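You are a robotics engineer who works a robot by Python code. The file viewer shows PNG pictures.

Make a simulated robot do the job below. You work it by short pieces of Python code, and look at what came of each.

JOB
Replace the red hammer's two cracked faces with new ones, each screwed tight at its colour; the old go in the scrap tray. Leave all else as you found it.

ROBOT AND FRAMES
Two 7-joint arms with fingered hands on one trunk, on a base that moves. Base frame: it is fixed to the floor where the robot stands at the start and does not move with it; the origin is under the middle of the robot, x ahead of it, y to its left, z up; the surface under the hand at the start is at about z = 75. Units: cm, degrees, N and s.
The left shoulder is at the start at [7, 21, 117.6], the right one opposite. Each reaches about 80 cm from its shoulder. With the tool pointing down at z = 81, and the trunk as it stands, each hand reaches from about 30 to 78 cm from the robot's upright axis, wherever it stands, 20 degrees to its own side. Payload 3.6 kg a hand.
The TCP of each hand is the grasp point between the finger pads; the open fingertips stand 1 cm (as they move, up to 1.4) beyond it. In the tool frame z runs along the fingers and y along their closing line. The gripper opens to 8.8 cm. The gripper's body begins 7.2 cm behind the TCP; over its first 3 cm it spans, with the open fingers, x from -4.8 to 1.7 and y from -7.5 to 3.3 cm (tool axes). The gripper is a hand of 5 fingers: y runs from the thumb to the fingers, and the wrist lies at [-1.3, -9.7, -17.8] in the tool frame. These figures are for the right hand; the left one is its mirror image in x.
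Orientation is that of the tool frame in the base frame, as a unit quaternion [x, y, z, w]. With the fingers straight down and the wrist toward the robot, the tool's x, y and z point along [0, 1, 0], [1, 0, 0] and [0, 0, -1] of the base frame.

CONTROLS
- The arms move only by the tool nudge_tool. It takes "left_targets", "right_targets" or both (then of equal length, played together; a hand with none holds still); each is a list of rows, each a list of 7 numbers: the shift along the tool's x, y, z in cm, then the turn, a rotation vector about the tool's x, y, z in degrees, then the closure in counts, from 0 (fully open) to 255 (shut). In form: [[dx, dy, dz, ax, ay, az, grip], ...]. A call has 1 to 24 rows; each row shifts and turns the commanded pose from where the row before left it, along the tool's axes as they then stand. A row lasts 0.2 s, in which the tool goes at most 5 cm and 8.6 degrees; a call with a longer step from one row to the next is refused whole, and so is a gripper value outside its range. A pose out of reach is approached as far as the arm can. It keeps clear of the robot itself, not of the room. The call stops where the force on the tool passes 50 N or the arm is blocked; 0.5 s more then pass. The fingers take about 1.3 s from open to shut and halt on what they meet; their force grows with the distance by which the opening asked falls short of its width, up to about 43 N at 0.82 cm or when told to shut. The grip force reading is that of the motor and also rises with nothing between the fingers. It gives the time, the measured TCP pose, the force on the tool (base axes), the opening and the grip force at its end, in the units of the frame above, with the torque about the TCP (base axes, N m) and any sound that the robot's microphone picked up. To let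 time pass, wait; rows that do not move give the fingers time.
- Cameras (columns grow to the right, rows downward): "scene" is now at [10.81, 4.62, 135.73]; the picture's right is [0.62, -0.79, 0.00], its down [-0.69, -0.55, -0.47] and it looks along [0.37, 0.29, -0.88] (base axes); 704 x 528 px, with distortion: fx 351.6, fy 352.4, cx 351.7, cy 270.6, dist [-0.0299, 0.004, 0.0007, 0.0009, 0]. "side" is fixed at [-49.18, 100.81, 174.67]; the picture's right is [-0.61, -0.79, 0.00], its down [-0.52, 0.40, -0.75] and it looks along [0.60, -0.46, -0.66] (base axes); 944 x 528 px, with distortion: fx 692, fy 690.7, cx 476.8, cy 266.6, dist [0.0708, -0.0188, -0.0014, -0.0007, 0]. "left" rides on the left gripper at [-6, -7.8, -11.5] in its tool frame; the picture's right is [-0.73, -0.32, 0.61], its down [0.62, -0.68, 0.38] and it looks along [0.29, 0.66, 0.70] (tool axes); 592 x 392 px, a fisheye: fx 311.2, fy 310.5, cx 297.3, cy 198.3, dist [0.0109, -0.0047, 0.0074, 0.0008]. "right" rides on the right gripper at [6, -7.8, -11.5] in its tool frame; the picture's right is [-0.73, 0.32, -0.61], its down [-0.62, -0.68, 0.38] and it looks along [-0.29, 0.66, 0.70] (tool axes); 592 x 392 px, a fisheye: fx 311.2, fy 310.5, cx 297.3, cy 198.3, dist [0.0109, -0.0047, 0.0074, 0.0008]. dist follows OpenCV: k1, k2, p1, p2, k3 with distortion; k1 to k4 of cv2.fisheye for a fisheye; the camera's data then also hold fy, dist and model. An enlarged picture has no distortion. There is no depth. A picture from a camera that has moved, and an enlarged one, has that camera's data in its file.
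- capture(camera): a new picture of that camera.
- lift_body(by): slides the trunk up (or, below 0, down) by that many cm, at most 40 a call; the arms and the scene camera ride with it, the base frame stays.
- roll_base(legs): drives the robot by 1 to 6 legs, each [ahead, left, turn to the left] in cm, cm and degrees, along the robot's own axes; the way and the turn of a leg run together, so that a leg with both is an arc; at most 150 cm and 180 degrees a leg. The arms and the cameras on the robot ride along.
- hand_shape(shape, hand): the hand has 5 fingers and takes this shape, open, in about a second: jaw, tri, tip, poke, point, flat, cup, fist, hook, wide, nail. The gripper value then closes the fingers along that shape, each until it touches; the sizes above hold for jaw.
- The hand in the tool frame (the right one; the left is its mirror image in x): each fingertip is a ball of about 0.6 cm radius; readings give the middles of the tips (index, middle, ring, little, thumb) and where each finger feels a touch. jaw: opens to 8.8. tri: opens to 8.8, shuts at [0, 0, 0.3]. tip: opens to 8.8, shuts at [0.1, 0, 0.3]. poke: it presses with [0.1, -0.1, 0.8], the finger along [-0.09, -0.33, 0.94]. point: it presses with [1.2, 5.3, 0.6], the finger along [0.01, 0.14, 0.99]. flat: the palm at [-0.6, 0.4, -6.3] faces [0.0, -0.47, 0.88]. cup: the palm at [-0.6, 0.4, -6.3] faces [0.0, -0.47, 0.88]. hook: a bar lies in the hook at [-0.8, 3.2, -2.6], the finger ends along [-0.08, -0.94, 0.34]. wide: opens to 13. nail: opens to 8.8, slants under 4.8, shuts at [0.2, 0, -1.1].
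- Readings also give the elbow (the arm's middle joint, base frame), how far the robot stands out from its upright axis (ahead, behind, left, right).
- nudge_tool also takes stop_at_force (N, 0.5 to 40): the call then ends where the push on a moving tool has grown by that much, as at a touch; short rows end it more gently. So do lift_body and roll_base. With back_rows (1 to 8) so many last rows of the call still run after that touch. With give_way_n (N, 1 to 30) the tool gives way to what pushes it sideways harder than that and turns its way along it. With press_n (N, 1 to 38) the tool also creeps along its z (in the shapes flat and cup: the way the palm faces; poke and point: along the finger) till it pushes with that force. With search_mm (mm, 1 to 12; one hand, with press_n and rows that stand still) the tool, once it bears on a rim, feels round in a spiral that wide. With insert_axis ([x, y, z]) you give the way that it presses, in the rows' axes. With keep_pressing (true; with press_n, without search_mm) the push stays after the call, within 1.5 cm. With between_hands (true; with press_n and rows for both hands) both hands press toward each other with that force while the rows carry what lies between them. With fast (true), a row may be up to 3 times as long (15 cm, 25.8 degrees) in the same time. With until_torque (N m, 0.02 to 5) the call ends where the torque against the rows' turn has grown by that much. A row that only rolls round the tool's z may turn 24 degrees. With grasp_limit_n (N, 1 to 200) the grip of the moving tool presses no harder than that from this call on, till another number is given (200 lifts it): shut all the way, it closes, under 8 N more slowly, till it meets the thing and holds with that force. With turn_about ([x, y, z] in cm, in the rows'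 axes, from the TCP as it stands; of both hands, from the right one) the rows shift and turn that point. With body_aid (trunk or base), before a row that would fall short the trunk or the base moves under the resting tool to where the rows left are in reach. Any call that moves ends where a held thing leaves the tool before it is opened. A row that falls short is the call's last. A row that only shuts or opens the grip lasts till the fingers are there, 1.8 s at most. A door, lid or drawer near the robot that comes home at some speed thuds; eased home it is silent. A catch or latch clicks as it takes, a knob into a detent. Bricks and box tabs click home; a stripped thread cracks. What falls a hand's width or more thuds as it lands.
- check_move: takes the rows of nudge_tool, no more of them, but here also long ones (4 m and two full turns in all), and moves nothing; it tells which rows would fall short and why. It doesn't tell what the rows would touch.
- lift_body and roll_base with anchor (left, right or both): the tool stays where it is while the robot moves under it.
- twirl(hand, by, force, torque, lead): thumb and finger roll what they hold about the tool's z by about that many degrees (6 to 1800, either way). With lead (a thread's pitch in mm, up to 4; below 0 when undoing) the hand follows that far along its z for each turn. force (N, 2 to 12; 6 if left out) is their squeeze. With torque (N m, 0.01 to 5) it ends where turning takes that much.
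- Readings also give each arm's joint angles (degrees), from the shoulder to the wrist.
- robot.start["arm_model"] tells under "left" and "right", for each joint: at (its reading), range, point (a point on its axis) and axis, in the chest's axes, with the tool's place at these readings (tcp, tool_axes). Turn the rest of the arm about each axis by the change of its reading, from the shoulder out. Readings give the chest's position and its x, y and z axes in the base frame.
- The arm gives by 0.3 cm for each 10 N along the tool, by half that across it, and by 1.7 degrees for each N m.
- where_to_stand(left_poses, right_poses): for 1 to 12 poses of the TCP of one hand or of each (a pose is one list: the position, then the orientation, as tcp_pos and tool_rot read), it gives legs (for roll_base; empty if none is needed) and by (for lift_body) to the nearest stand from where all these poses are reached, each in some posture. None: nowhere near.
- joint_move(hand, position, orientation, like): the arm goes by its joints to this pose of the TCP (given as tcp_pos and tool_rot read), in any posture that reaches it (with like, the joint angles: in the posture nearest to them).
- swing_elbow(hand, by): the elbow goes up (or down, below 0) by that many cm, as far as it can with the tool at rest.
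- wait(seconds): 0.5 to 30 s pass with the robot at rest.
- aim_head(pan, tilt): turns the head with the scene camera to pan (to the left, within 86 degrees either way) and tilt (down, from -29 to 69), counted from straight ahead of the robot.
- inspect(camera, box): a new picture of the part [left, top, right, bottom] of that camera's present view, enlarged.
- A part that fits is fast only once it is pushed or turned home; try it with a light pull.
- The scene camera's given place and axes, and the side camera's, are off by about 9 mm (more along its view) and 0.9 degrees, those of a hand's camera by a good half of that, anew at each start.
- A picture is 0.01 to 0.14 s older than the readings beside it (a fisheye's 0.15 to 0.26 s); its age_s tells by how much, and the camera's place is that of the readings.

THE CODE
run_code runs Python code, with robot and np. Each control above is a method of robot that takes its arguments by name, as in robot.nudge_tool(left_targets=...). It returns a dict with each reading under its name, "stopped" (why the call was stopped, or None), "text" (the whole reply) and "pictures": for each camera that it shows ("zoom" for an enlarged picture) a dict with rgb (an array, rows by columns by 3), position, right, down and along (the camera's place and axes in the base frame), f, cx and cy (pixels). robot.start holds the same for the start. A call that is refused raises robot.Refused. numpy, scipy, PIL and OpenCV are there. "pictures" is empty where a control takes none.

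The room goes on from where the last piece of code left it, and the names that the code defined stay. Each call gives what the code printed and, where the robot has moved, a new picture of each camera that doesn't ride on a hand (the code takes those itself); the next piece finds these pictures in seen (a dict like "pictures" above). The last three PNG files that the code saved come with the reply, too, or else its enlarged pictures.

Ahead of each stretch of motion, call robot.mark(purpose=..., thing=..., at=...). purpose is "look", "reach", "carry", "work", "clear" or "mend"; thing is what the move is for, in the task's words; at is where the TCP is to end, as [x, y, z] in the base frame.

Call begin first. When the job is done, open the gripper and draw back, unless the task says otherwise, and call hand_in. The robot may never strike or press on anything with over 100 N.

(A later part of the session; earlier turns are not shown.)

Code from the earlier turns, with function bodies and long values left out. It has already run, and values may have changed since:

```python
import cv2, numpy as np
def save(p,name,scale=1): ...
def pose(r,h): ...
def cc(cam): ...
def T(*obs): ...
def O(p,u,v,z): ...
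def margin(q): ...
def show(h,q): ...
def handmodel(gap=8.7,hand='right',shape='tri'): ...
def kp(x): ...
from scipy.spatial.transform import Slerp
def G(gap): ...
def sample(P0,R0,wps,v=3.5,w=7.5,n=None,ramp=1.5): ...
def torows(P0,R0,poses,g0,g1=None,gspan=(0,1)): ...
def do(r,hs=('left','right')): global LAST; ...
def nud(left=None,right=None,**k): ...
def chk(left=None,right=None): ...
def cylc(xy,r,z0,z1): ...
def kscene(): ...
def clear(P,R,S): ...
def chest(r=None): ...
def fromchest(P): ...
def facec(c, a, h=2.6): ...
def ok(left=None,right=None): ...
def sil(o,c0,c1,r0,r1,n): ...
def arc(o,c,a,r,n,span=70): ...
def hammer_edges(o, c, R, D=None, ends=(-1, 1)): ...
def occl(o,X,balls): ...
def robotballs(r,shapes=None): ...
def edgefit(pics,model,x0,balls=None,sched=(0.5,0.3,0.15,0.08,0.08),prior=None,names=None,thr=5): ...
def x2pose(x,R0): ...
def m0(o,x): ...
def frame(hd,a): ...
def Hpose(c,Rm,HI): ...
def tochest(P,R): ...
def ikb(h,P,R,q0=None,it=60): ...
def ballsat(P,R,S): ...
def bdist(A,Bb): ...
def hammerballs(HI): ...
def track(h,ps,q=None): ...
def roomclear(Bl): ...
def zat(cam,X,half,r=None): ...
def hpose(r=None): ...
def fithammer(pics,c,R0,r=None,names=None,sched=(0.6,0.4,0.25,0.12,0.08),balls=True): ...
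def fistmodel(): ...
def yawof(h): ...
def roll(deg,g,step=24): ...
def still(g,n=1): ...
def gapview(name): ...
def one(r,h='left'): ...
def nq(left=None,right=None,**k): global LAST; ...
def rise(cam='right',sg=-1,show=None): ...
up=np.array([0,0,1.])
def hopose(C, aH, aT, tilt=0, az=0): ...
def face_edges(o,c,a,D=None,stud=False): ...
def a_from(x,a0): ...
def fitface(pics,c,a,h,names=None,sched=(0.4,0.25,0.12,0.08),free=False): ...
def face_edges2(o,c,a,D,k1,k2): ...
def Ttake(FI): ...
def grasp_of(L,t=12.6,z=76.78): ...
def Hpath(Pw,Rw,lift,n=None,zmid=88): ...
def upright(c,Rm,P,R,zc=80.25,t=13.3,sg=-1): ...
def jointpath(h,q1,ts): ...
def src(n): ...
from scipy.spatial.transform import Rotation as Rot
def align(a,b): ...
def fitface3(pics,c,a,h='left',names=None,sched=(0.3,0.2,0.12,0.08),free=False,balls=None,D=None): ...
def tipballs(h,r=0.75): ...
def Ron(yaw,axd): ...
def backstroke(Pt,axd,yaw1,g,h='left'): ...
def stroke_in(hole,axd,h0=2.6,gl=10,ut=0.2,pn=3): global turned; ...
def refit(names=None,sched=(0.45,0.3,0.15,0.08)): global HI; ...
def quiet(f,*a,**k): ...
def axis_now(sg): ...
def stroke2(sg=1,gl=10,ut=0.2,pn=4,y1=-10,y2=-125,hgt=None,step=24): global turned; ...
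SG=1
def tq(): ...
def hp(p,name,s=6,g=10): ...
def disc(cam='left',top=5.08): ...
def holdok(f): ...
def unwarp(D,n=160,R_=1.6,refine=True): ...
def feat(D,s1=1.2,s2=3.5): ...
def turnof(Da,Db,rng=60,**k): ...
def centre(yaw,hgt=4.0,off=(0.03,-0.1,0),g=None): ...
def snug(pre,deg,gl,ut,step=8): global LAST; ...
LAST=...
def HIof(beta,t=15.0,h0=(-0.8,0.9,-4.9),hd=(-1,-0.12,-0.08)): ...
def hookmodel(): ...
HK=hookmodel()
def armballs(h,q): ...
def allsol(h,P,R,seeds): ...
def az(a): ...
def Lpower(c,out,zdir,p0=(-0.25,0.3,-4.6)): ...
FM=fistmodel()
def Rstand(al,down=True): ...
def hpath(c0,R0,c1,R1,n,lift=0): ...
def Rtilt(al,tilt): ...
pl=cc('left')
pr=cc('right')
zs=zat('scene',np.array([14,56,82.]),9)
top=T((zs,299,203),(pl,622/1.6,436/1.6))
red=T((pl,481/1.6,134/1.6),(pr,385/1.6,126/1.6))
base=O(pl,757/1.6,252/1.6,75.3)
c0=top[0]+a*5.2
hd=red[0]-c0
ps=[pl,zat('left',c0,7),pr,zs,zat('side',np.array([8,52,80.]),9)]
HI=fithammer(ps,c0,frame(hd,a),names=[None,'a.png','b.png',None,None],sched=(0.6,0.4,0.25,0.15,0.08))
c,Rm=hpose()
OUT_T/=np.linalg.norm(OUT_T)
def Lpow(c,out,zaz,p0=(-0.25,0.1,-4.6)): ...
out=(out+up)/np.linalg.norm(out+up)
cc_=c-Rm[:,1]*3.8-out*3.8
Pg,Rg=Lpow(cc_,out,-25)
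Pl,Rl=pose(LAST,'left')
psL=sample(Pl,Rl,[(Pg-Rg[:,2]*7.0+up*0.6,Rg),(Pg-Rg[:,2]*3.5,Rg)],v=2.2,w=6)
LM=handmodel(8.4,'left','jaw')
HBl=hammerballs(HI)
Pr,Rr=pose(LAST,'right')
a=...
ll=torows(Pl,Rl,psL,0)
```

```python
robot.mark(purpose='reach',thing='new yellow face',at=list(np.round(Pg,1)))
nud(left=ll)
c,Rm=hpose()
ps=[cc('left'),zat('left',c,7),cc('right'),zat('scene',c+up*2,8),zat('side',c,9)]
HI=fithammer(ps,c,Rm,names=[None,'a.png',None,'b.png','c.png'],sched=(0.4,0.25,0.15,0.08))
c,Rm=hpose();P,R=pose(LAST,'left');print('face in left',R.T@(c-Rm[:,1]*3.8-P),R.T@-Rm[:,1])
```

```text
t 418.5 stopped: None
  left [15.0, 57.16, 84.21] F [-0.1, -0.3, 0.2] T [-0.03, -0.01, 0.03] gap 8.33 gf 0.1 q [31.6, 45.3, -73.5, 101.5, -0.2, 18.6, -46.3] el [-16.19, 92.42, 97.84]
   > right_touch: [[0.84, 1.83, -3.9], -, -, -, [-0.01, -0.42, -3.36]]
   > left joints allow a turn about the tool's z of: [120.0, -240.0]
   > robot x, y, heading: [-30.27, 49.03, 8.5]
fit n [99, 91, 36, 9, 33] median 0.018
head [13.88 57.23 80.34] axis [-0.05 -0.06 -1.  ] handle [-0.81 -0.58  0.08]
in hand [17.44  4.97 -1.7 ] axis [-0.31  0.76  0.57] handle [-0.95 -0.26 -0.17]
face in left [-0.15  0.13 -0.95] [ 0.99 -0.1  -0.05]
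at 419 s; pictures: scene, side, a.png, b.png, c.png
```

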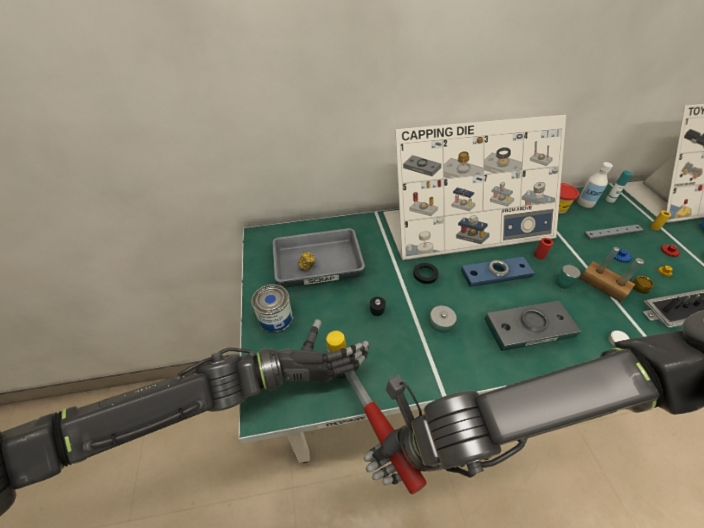

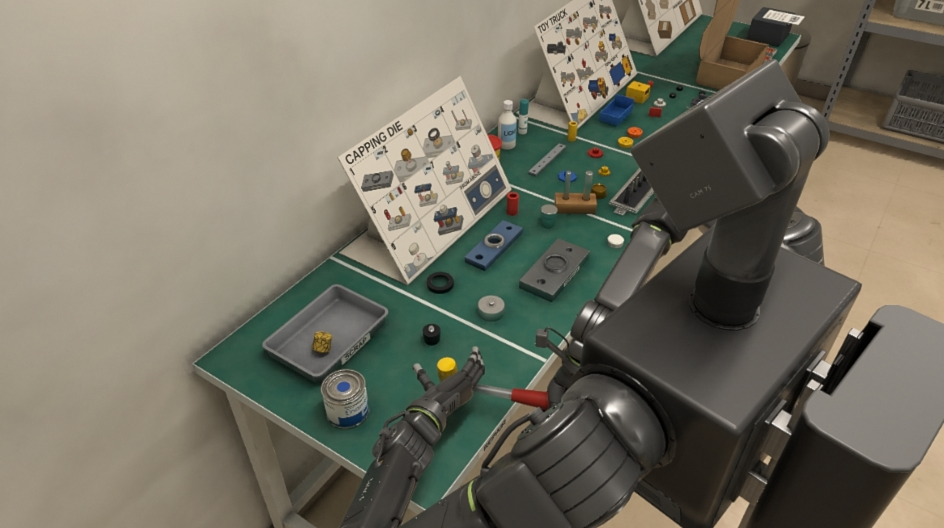

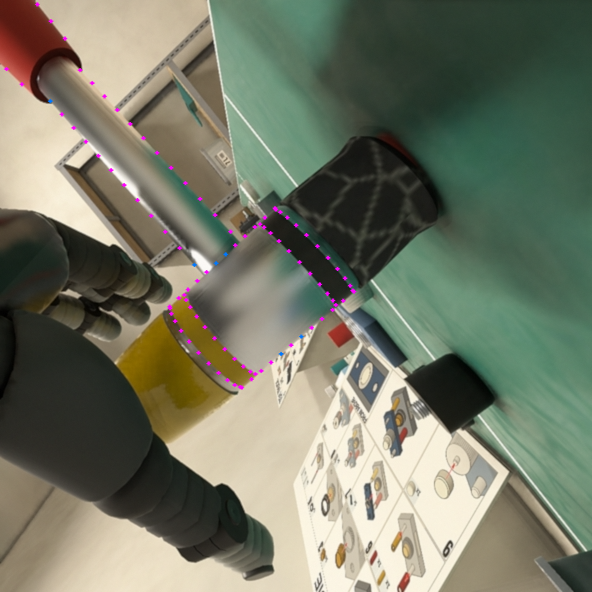

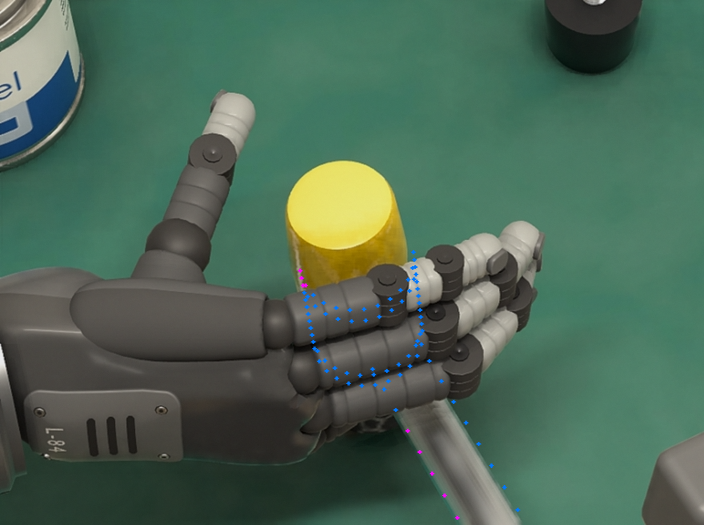

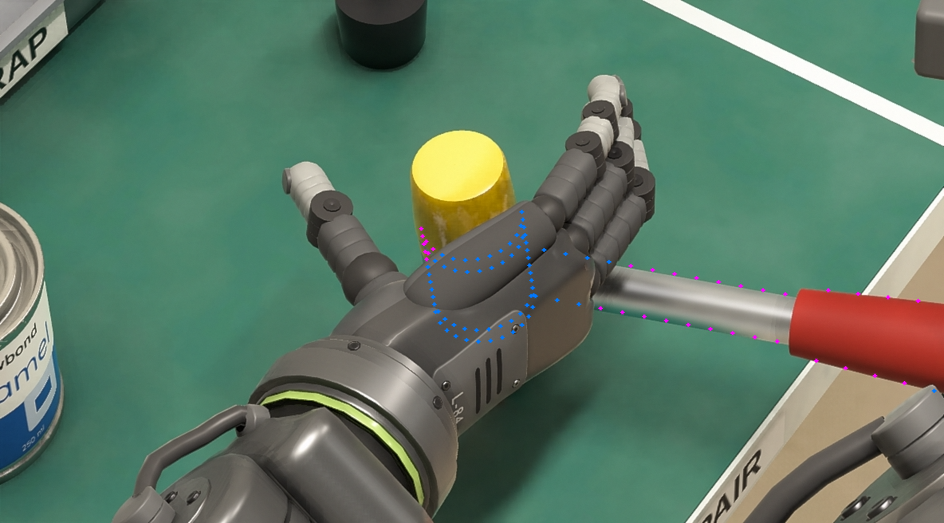

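```python
rows=[[0.05,0.0,1.2,0,0,0,0],[0.05,0.0,1.2,0,0,0,0],[0,0,0.7,0,0,0,0],[0,0,0.35,0,0,0,0]]+still(255)
if ok(left=rows): r=nq(left=rows,grasp_limit_n=30)
print(r['left_fingertips'],r['left_finger_force'])
c,Rm=hpose()
ps=[cc('left'),zat('left',c,7),cc('right'),zat('scene',c+up*2,8),zat('side',c,9)]
HI=fithammer(ps,c,Rm,names=[None,'a.png',None,'b.png','c.png'],sched=(0.6,0.4,0.25,0.15,0.08))
c,Rm=hpose();P,R=pose(LAST,'left');print('face in left',R.T@(c-Rm[:,1]*3.8-P),R.T@-Rm[:,1])
```

```text
t 423.5 None [18.1, 55.87, 84.04] F [-0.3, -0.4, -0.1] T [-0.07, 0.0, 0.05] gap 0.17 touch [[-0.99, 1.6, -4.38], None, None, None, [-0.44, -1.63, -5.02]] yaw -124 elz 97.55 | rightF [0.7, 1.1, -3.3] []
[[-0.53, 0.33, 0.38], [0.74, 0.07, 0.06], [2.26, 0.02, 0.05], [3.56, 0.13, -0.99], [0.01, 0.07, -0.16]] 30.5
fit n [91, 100, 36, 23, 35] median 0.016
head [13.72 57.35 80.42] axis [-0.04 -0.07 -1.  ] handle [-0.8  -0.6   0.08]
in hand [17.4   4.76 -1.59] axis [-0.31  0.77  0.56] handle [-0.95 -0.25 -0.18]
face in left [-0.15  0.22 -4.56] [ 0.99 -0.11 -0.06]
at 424 s; pictures: scene, side, a.png, b.png, c.png
```

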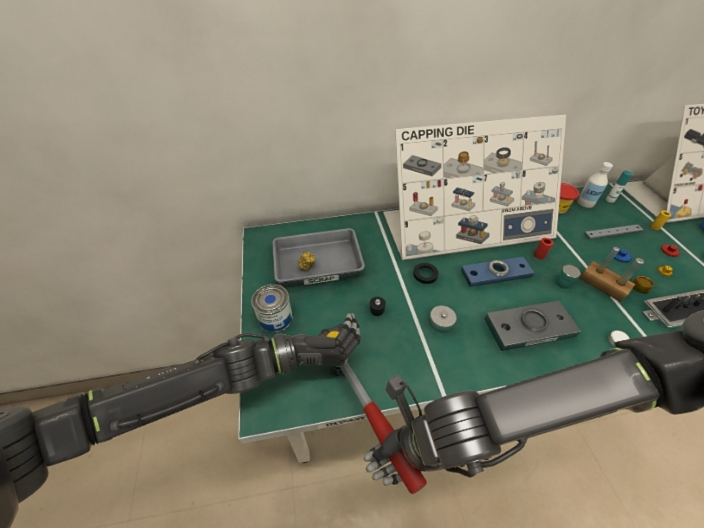

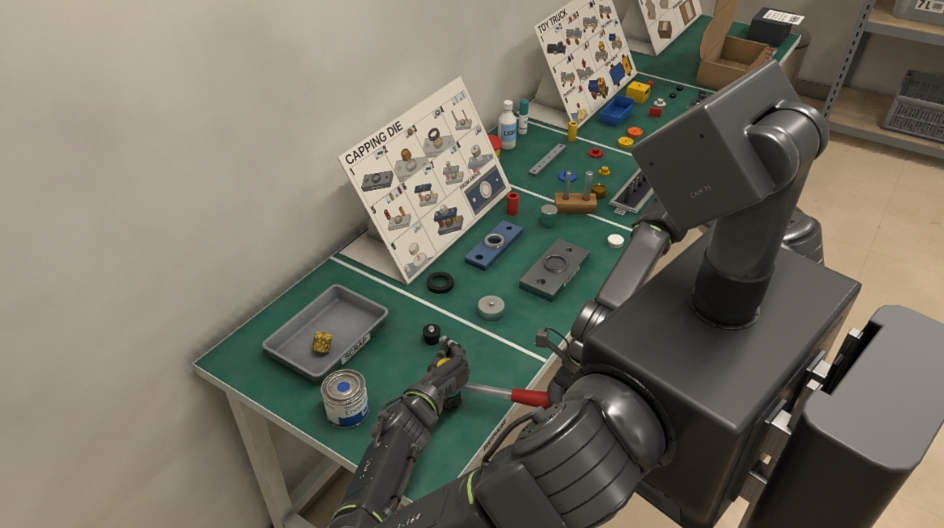

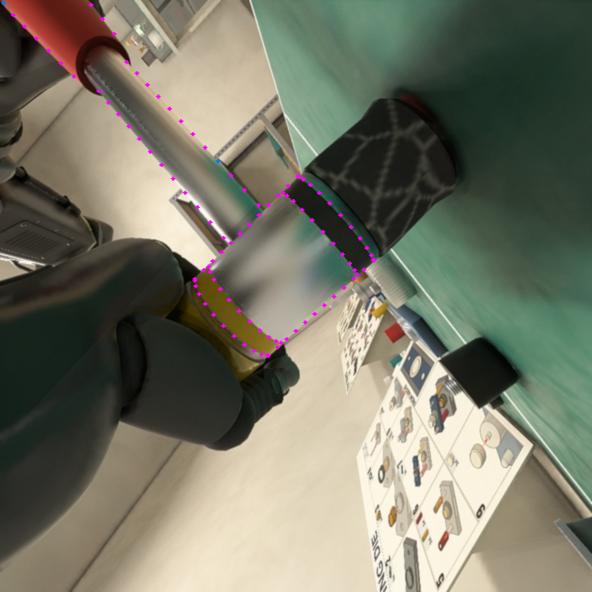

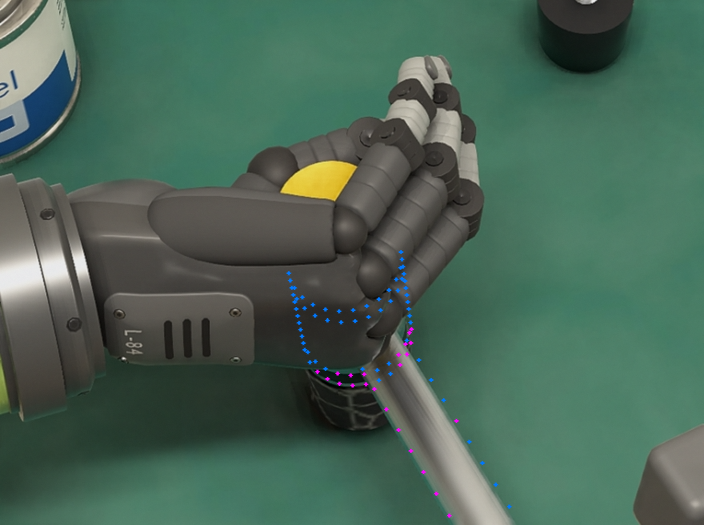

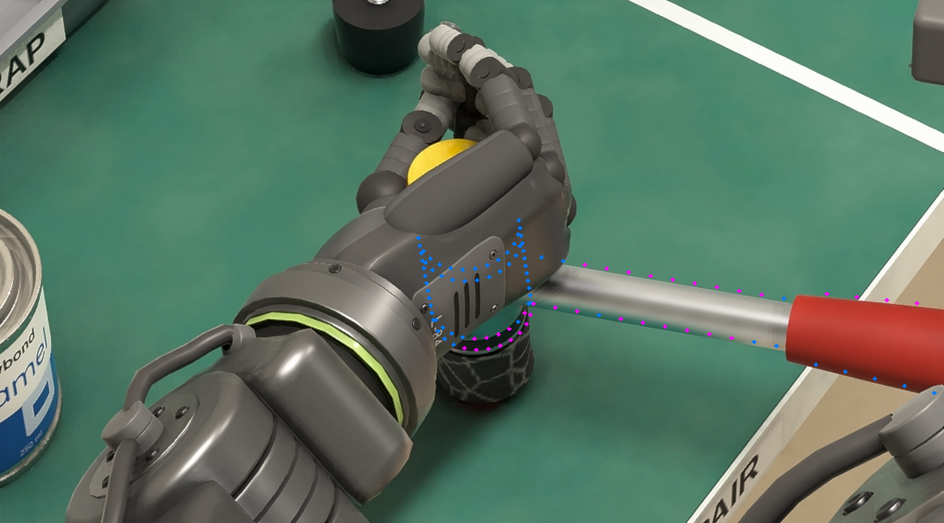

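```python
def axial(r,pv,ax):
    P,R=pose(r,'left');F=np.array(r['left_force']);Tq=np.array(r['left_ft_torque']);X=P+R@pv
    return (Tq+np.cross((P-X)/100,F))@(R@ax)
def wrench(sign,target,ncalls=4,deg=12,ut=0.4,gl=200,step=3,stopdrop=None):
    global LAST
    c,Rm=hpose();P,R=pose(LAST,'left');o=-Rm[:,1]*SG;pv=R.T@(c+o*3.8-P);ax=R.T@o
    n=int(round(deg/step));rows=[[0,0,0,*(-sign*step*ax),255]]*n;log=[]
    print('start torque %.2f'%axial(LAST,pv,ax))
    for k in range(ncalls):
        r=robot.nudge_tool(left_targets=rows,turn_about=list(pv),until_torque=ut,grasp_limit_n=gl);log.append(r);LAST=r
        t=sign*axial(r,pv,ax)
        if t>=target or r['stopped'] or np.linalg.norm(r['left_force'])>14 or (stopdrop and k>0 and t<stopdrop): break
    for r in log:
        R1=pose(r,'left')[1]
        print('t %.1f turned %.1f axial %.2f'%(r['time'],-sign*np.degrees(Rot.from_matrix(R.T@R1).as_rotvec()@ax),sign*axial(r,pv,ax)),r['stopped'],'F',r['left_force'],'T',r['left_ft_torque'],'rF',r['right_force'],r.get('left_touch'),r['left_finger_force'],[l for l in r['text'].split('\n') if 'sound' in l or 'hear' in l])
robot.mark(purpose='work',thing='new yellow face',at=[17,54,84])
wrench(1,0.48,ncalls=3)
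c,Rm=hpose()
ps=[cc('left'),zat('left',c,7),cc('right'),zat('scene',c+up*2,8),zat('side',c,9)]
HI=fithammer(ps,c,Rm,names=[None,'a.png',None,'b.png',None],sched=(0.6,0.4,0.25,0.15,0.08))
c,Rm=hpose();P,R=pose(LAST,'left');print('face in left',R.T@(c-Rm[:,1]*3.8-P),R.T@-Rm[:,1])
```

```text
start torque 0.03
t 424.7 turned 4.4 axial 0.09 stopped in row 4 (left hand): the torque grew by the amount asked; the commanded pose is now the measured one F [1.0, -1.0, 1.1] T [-0.09, 0.07, 0.11] rF [1.4, 0.8, -4.4] [[-0.91, 1.6, -4.37], None, None, None, [-0.33, -1.68, -4.9]] 42.9 []
fit n [88, 98, 37, 23, 46] median 0.019
head [13.78 57.53 80.33] axis [-0.07 -0.03 -1.  ] handle [-0.8  -0.6   0.07]
in hand [17.5   4.85 -1.6 ] axis [-0.3   0.74  0.6 ] handle [-0.95 -0.25 -0.18]
face in left [-0.25 -0.04 -4.43] [ 1.   -0.08 -0.01]
at 425 s; pictures: scene, side, a.png, b.png
```

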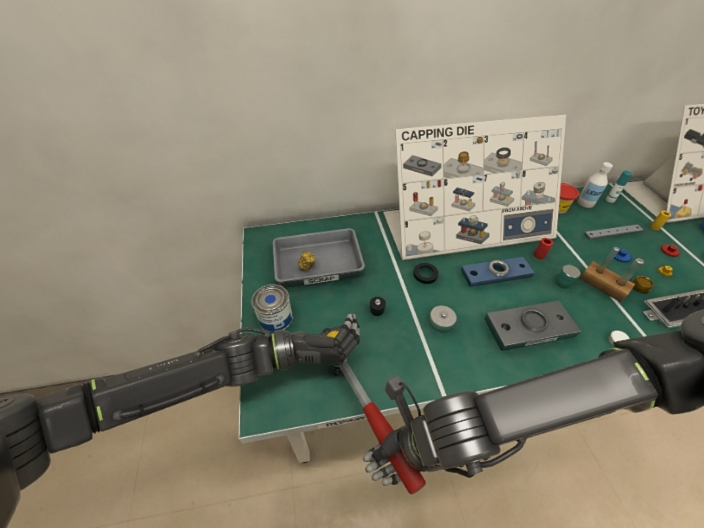

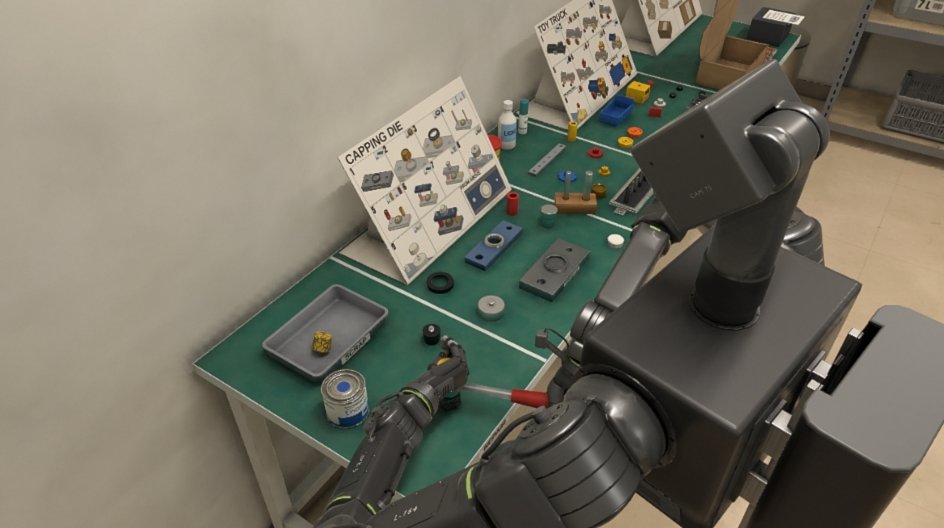

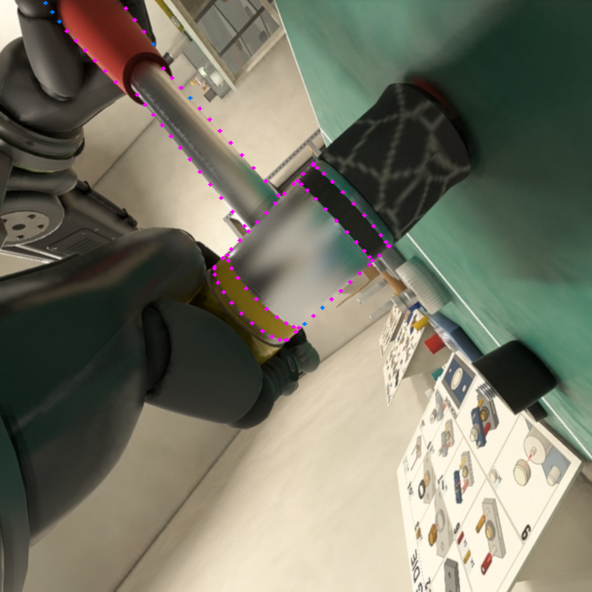

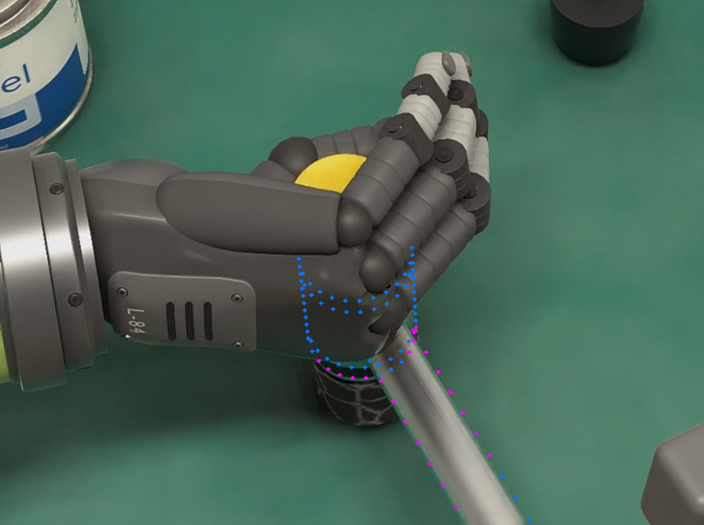

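```python
def wrench(sign,target,ncalls=4,deg=8,gl=200,step=2.7,stopdrop=None):
    global LAST
    c,Rm=hpose();P,R=pose(LAST,'left');o=-Rm[:,1]*SG;pv=R.T@(c+o*3.8-P);ax=R.T@o
    n=int(round(deg/step));rows=[[0,0,0,*(-sign*deg/n*ax),255]]*n;log=[]
    print('start torque %.2f'%axial(LAST,pv,ax));pk=0
    for k in range(ncalls):
        r=robot.nudge_tool(left_targets=rows,turn_about=list(pv),grasp_limit_n=gl);log.append(r);LAST=r
        t=sign*axial(r,pv,ax);pk=max(pk,t)
        if t>=target or r['stopped'] or np.linalg.norm(r['left_force'])>14 or (stopdrop and pk>0.15 and t<stopdrop*pk): break
    for r in log:
        R1=pose(r,'left')[1]
        print('t %.1f turned %.1f axial %.2f'%(r['time'],-sign*np.degrees(Rot.from_matrix(R.T@R1).as_rotvec()@ax),sign*axial(r,pv,ax)),r['stopped'],'F',r['left_force'],'T',r['left_ft_torque'],'rF',r['right_force'],r.get('left_touch'),r['left_finger_force'],[l for l in r['text'].split('\n') if 'sound' in l or 'hear' in l])
def refit2(names=[None,'a.png',None,'b.png',None],sched=(0.6,0.4,0.25,0.15,0.08)):
    global HI
    c,Rm=hpose()
    ps=[cc('left'),zat('left',c,7),cc('right'),zat('scene',c+up*2,8),zat('side',c,9)]
    HI=fithammer(ps,c,Rm,names=names,sched=sched)
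    c,Rm=hpose();P,R=pose(LAST,'left');print('face in left',R.T@(c-Rm[:,1]*3.8*SG-P),R.T@-Rm[:,1]*SG,'handle az %.1f'%np.degrees(np.arctan2(Rm[1,0],Rm[0,0])));return c,Rm
wrench(1,0.45,ncalls=3)
c,Rm=refit2()
```

```text
start torque 0.09
t 425.8 turned 7.3 axial 0.39 None F [0.9, -1.7, -0.1] T [-0.16, 0.04, 0.44] rF [0.2, 1.9, -3.7] [[-0.91, 1.59, -4.18], None, None, None, [-0.22, -1.72, -4.76]] 42.8 []
t 427.0 turned 15.4 axial 0.40 None F [1.6, -3.1, 3.2] T [-0.13, 0.16, 0.46] rF [-1.3, 2.0, -4.4] [[-0.96, 1.73, -4.65], None, None, None, [-0.33, -1.69, -4.86]] 42.8 []
t 428.2 turned 23.0 axial 0.59 None F [1.1, -3.7, 1.7] T [-0.21, 0.21, 0.67] rF [-2.0, 3.8, -3.3] [[-0.87, 1.58, -4.3], None, None, None, [-0.19, -1.69, -4.81]] 42.7 []
fit n [106, 104, 40, 18, 27] median 0.015
head [13.67 57.42 80.48] axis [-0.07 -0.02 -1.  ] handle [-0.8  -0.59  0.07]
in hand [17.36  4.77 -1.84] axis [-0.3   0.74  0.61] handle [-0.95 -0.25 -0.17]
face in left [-0.1   0.06 -4.53] [ 1.   -0.07 -0.01] handle az -143.5
at 428 s; pictures: scene, side, a.png, b.png
```

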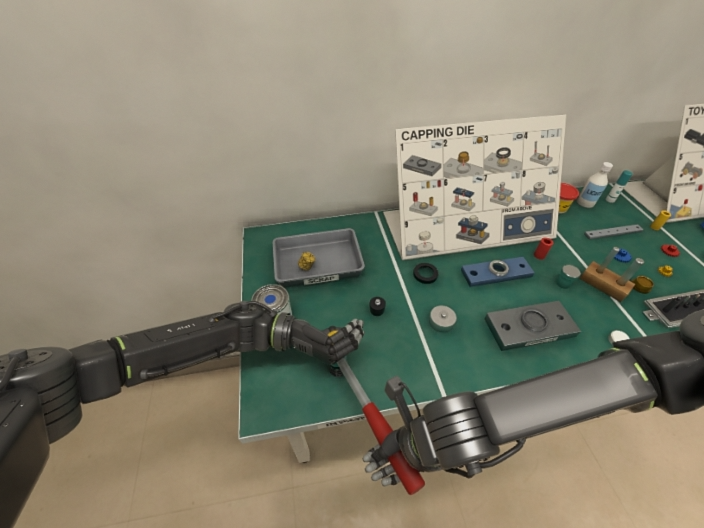

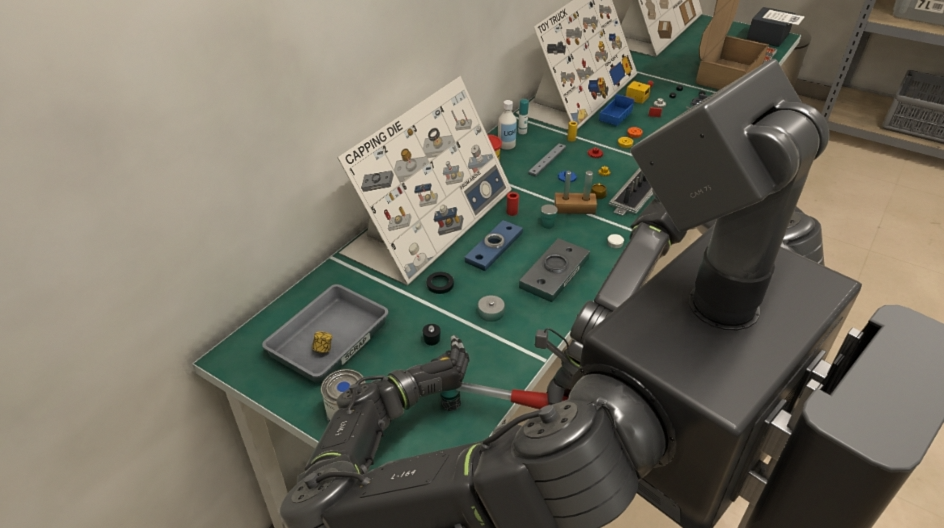

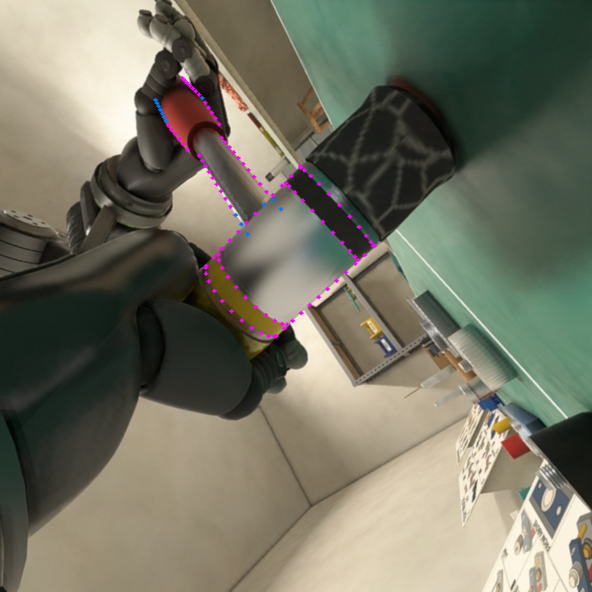

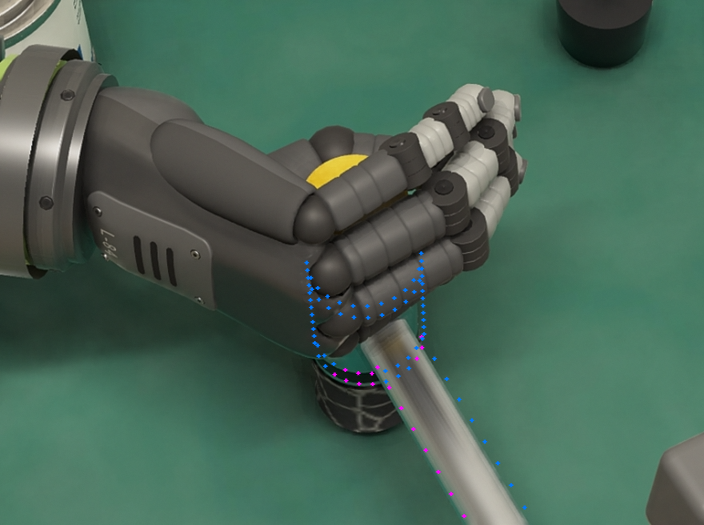

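```python
c,Rm=hpose();Pr,Rr=pose(LAST,'right')
HT=HIof(30,t=16,h0=(-0.8,0.5,-4.9),hd=(-1,-0.17,-0.12))
def inhand_path(H0,H1,n):
    out=[];sl=Slerp([0,1],Rot.from_matrix([H0[1],H1[1]]))
    t0=-H0[0][0]/H0[1][0,0];t1=-H1[0][0]/H1[1][0,0];a0=H0[0]+t0*H0[1][:,0];a1=H1[0]+t1*H1[1][:,0]
    tt=(np.arange(n)+.5);sp=np.minimum(1,np.minimum(tt,n-tt)/1.5);us=np.cumsum(sp)/sp.sum()
    for u in us:
        Ri=sl(min(u,1)).as_matrix();out.append((a0+(a1-a0)*u-(t0+(t1-t0)*u)*Ri[:,0],Ri))
    return out
psR=[Hpose(c,Rm,h) for h in inhand_path(HI,HT,12)]
rr=torows(Pr,Rr,psR,255)
tr=track('right',psR);Pl,Rl=pose(LAST,'left');LF=handmodel(0,'left','jaw')
print([round(margin(q)) for q,e in tr],show('right',tr[-1][0]),psR[-1][0])
print([round(roomclear(ballsat(*p,HK))[0],1) for p in psR],[round(bdist(ballsat(*p,HK),ballsat(Pl,Rl,LF)),1) for p in psR])
print('left now',roomclear(ballsat(Pl,Rl,LF)),roomclear(armballs('left',LAST['left_joint angles'])),ok(right=rr),np.linalg.norm(np.array(rr)[:,3:6],axis=1).max())
```

```text
[12, 14, 16, 19, 22, 25, 29, 33, 37, 37, 31, 29] [   31    47   -78    97   -32    52  -119] m 29 el    19   -42   -20 [-0.16 51.78 84.61]
[np.float64(99.0), np.float64(99.0), np.float64(99.0), np.float64(16.9), np.float64(16.1), np.float64(15.3), np.float64(14.1), np.float64(8.9), np.float64(7.3), np.float64(5.6), np.float64(3.9), np.float64(3.3)] [np.float64(10.6), np.float64(10.2), np.float64(9.9), np.float64(9.5), np.float64(9.2), np.float64(8.8), np.float64(8.5), np.float64(8.2), np.float64(7.9), np.float64(7.6), np.float64(7.3), np.float64(7.2)]
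left now [ 1.68  2.13 10.37 12.85] [ 6.74  2.88 21.62 13.57] True 6.566697111851651
at 428 s; pictures: scene, side
```

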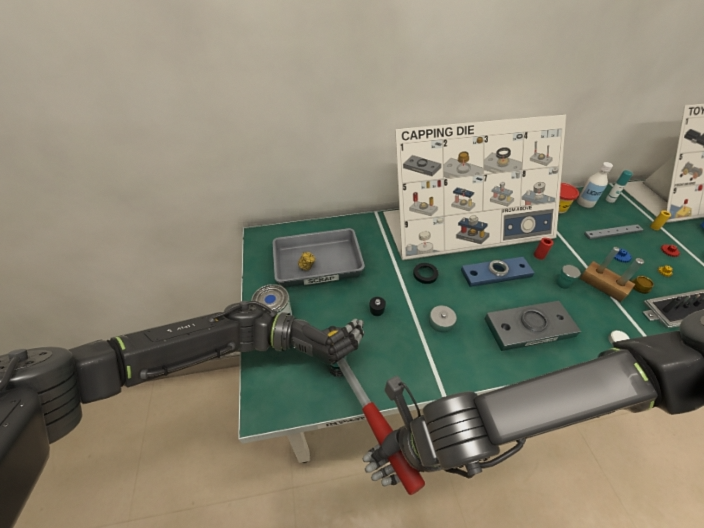

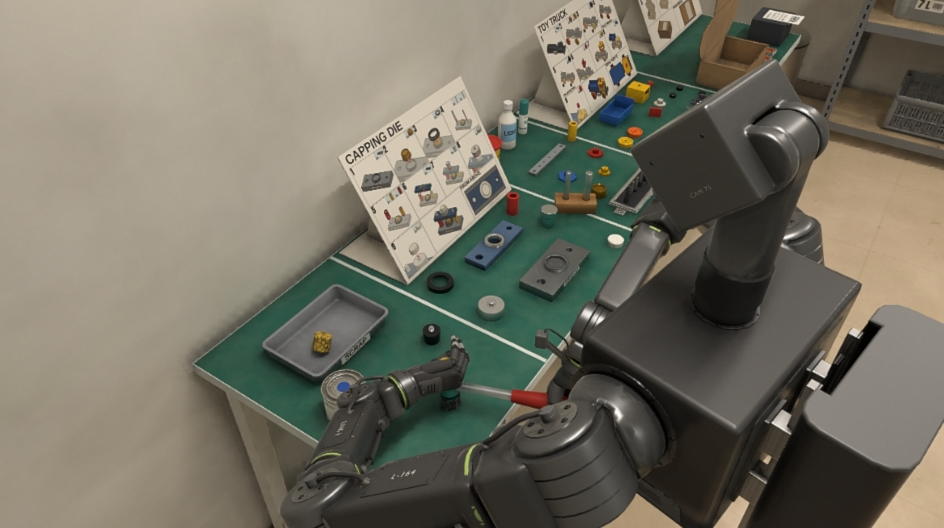

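```python
robot.mark(purpose='mend',thing='red hammer',at=list(np.round(psR[-1][0],1)))
g=G(0.5)
rr2=still(g)+[r_[:6]+[g] for r_ in rr]
r=nud(right=rr2,grasp_limit_n=200)
P,R=pose(LAST,'right');HI=(R.T@(c-P),R.T@Rm)
c,Rm=refit2([None,'a.png','c.png','b.png',None])
print(LAST.get('right_touch'),LAST['left_force'],LAST['left_ft_torque'])
for x in (1,0,-2,-4):
    t=(x-HI[0][0])/HI[1][0,0];print(x,round(t,1),HI[0]+t*HI[1][:,0])
```

```text
t 431.9 stopped: None
  right [-0.19, 51.52, 84.64] F [-6.1, 1.8, -6.7] T [0.23, 0.3, -0.12] gap 0.44 gf 0.0 q [35.1, 47.9, -84.7, 97.5, -25.9, 50.8, -123.7] el [-3.96, 10.74, 98.61]
   > left_touch: [[-0.92, 1.69, -4.33], -, -, -, [-0.17, -1.69, -4.66]]
   > right_touch: [[0.86, 1.93, -4.28], -, -, [-4.0, 1.06, -5.02], [-0.08, -0.72, -3.41]]
   > right joints allow a turn about the tool's z of: [50.0, -70.0]
   > robot x, y, heading: [-30.27, 49.02, 8.5]
fit n [91, 93, 44, 31, 53] median 0.027
head [13.63 57.85 80.49] axis [-0.15  0.05 -0.99] handle [-0.8  -0.59  0.09]
in hand [15.16  3.51 -2.49] axis [-0.12  0.89 -0.43] handle [-0.98 -0.18 -0.1 ]
face in left [-0.21 -0.07 -4.5 ] [ 0.99 -0.09  0.09] handle az -143.8
[[0.86, 1.93, -4.28], None, None, [-4.0, 1.06, -5.02], [-0.08, -0.72, -3.41]] [4.4, 0.4, 3.4] [-0.15, 0.35, 0.34]
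1 14.5 [ 1.    0.83 -3.96]
0 15.5 [ 0.    0.64 -4.06]
-2 17.6 [-2.    0.27 -4.27]
-4 19.6 [-4.   -0.11 -4.48]
at 432 s; pictures: scene, side, a.png, c.png, b.png
```

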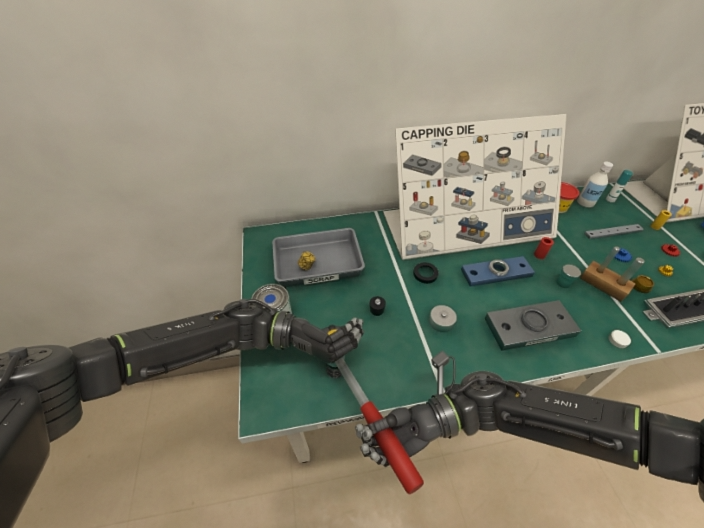

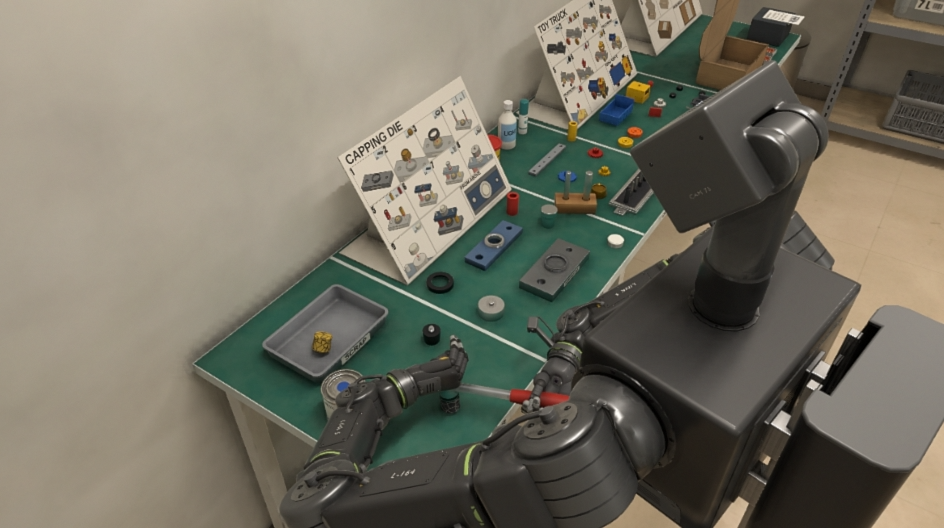

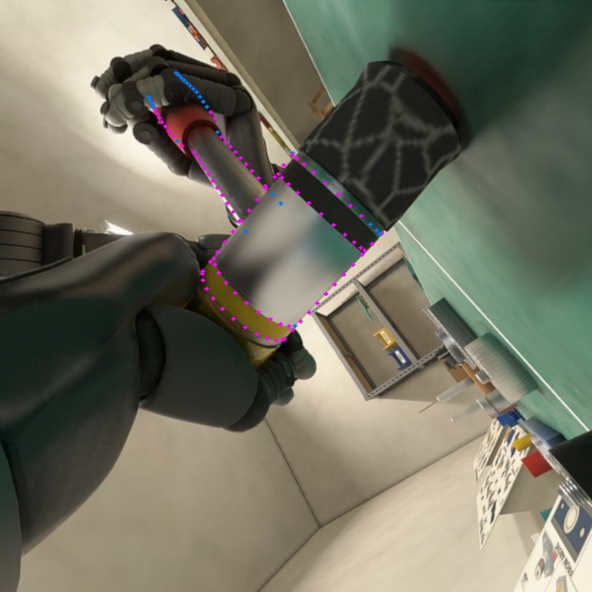

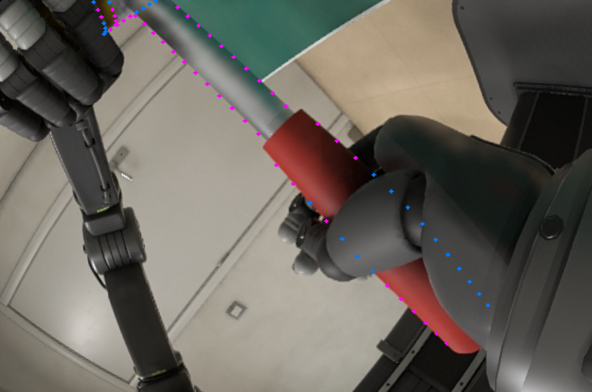

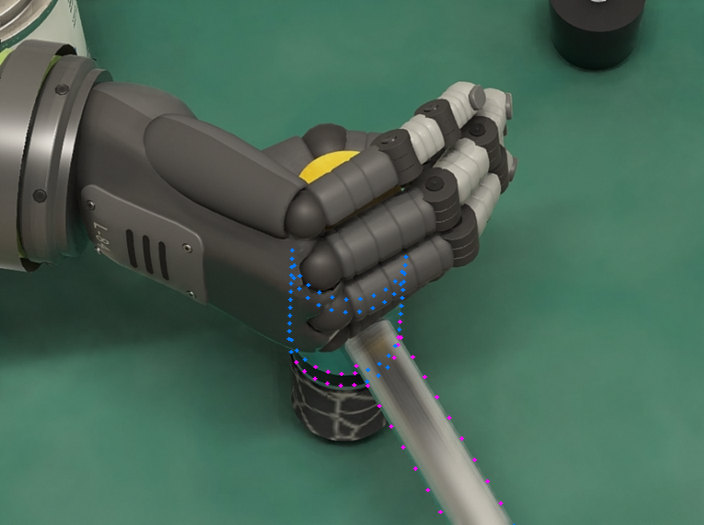

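```python
r=do(robot.hand_shape(shape='hook',hand='right'));print(r['right_fingertips'])
c,Rm=refit2([None,'a.png','c.png','b.png',None])
for x in (1,0,-2,-4):
    t=(x-HI[0][0])/HI[1][0,0];print(x,round(t,1),HI[0]+t*HI[1][:,0])
```

```text
t 433.5 stopped: None
  left [16.47, 53.78, 84.13] F [-6.1, -2.2, 4.1] T [0.09, 0.14, 0.35] gap 0.0 gf 43.0 q [51.8, 33.6, -89.6, 75.9, -9.2, 53.6, -31.1] el [-7.57, 88.33, 100.54]
  right [-0.19, 51.65, 84.96] F [0.6, 2.0, 5.2] T [0.41, -0.83, 0.11] gap 4.0 gf 0.0 q [35.5, 47.8, -84.2, 97.8, -26.5, 50.5, -124.7] el [-4.04, 10.87, 99.27]
   > left_touch: [[-0.86, 1.73, -4.49], -, -, -, [-0.33, -1.61, -4.81]]
   > right_touch: [[0.82, 3.46, -4.62], -, [-2.62, 3.42, -4.76], [-4.25, 3.01, -5.01], [4.86, 2.49, -3.12]]
   > robot x, y, heading: [-30.27, 49.02, 8.5]
[[0.67, 2.91, -1.4], [-0.91, 3.28, -0.65], [-2.38, 2.84, -1.22], [-4.07, 2.49, -2.4], [5.12, 2.51, -2.57]]
fit n [54, 54, 17, 10, 22] median 0.025
head [13.51 57.91 81.04] axis [-0.08  0.02 -1.  ] handle [-0.8  -0.6   0.05]
in hand [14.85  3.76 -2.73] axis [-0.11  0.87 -0.48] handle [-0.98 -0.18 -0.11]
face in left [ 0.5  -0.3  -4.86] [ 1.   -0.06  0.02] handle az -143.4
1 14.2 [ 1.    1.19 -4.26]
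0 15.2 [ 0.    1.   -4.37]
-2 17.2 [-2.    0.63 -4.59]
-4 19.3 [-4.    0.26 -4.81]
at 434 s; pictures: scene, side, a.png, c.png, b.png
```

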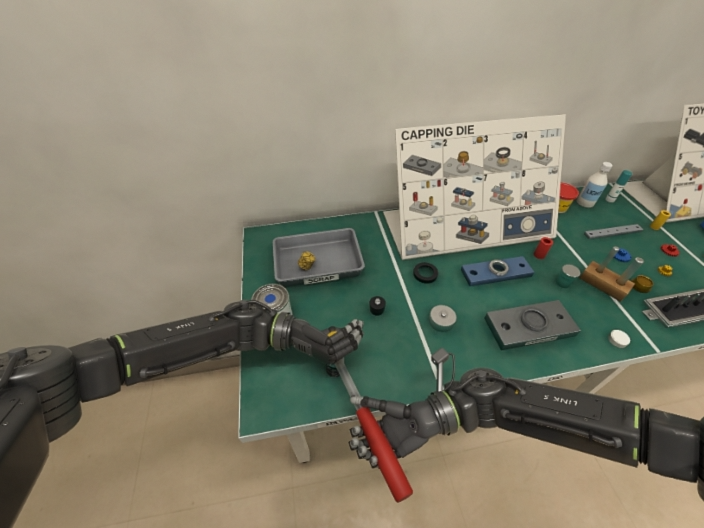

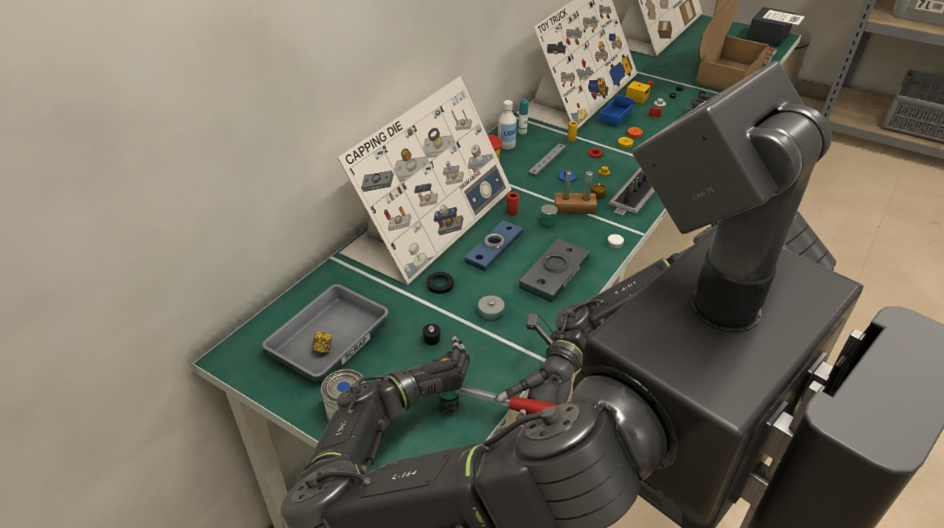

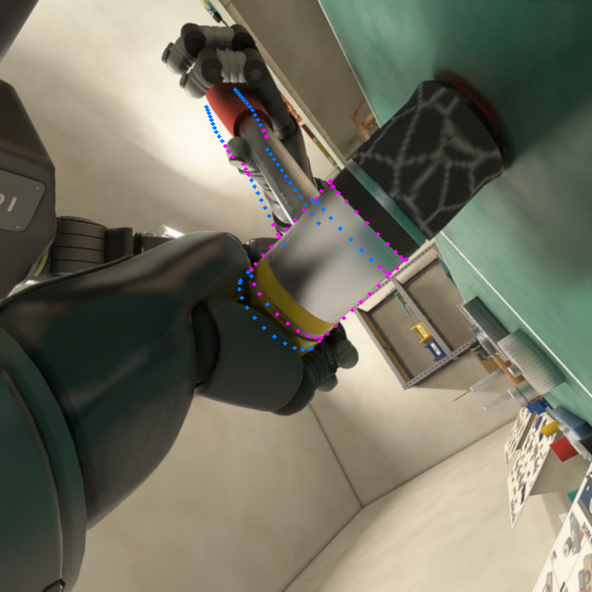

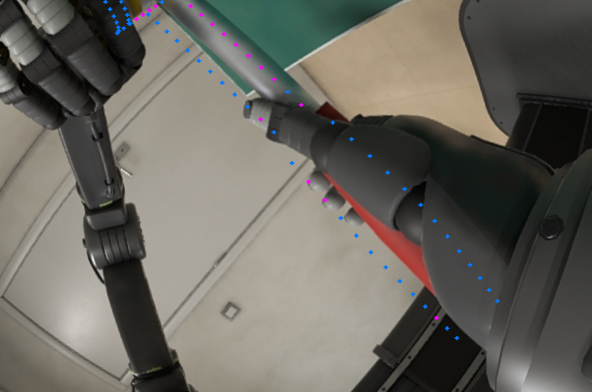

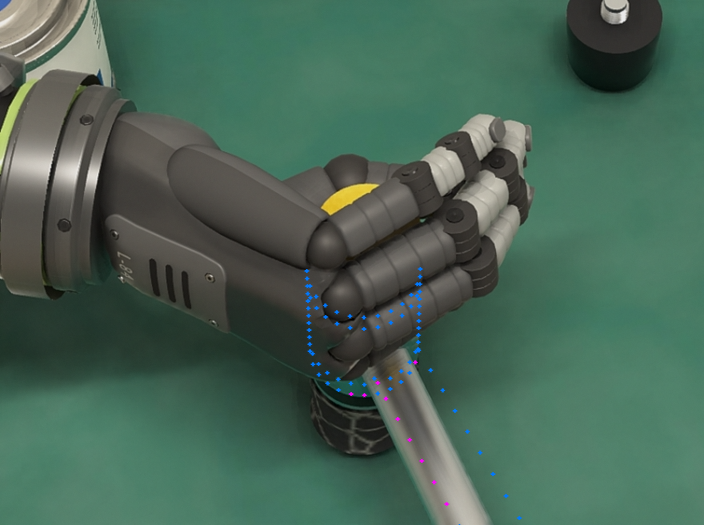

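```python
P,R=pose(LAST,'right')
c0=np.array([13.6,57.75,80.3]);hp0=P+R@np.array([-1,1.9,-4.2]);hd=hp0-c0
Rg=frame(hd,np.array([-0.05,0.0,-1]));HI=(R.T@(c0-P),R.T@Rg)
c,Rm=refit2([None,'a.png','c.png','b.png',None])
def inhand():
    for x in (5,1,0,-2,-4):
        t=(x-HI[0][0])/HI[1][0,0];print(x,round(t,1),HI[0]+t*HI[1][:,0])
inhand()
```

```text
fit n [92, 97, 31, 25, 51] median 0.023
head [13.47 57.86 80.4 ] axis [-0.08  0.05 -1.  ] handle [-0.83 -0.55  0.04]
in hand [14.76  4.29 -3.09] axis [-0.1   0.89 -0.45] handle [-0.99 -0.14 -0.07]
face in left [-0.15 -0.17 -4.72] [ 1.   -0.04  0.05] handle az -146.4
5 9.9 [ 5.    2.87 -3.77]
1 13.9 [ 1.    2.29 -4.05]
0 15.0 [ 0.    2.15 -4.12]
-2 17.0 [-2.    1.86 -4.26]
-4 19.0 [-4.    1.57 -4.4 ]
at 434 s; pictures: a.png, c.png, b.png
```

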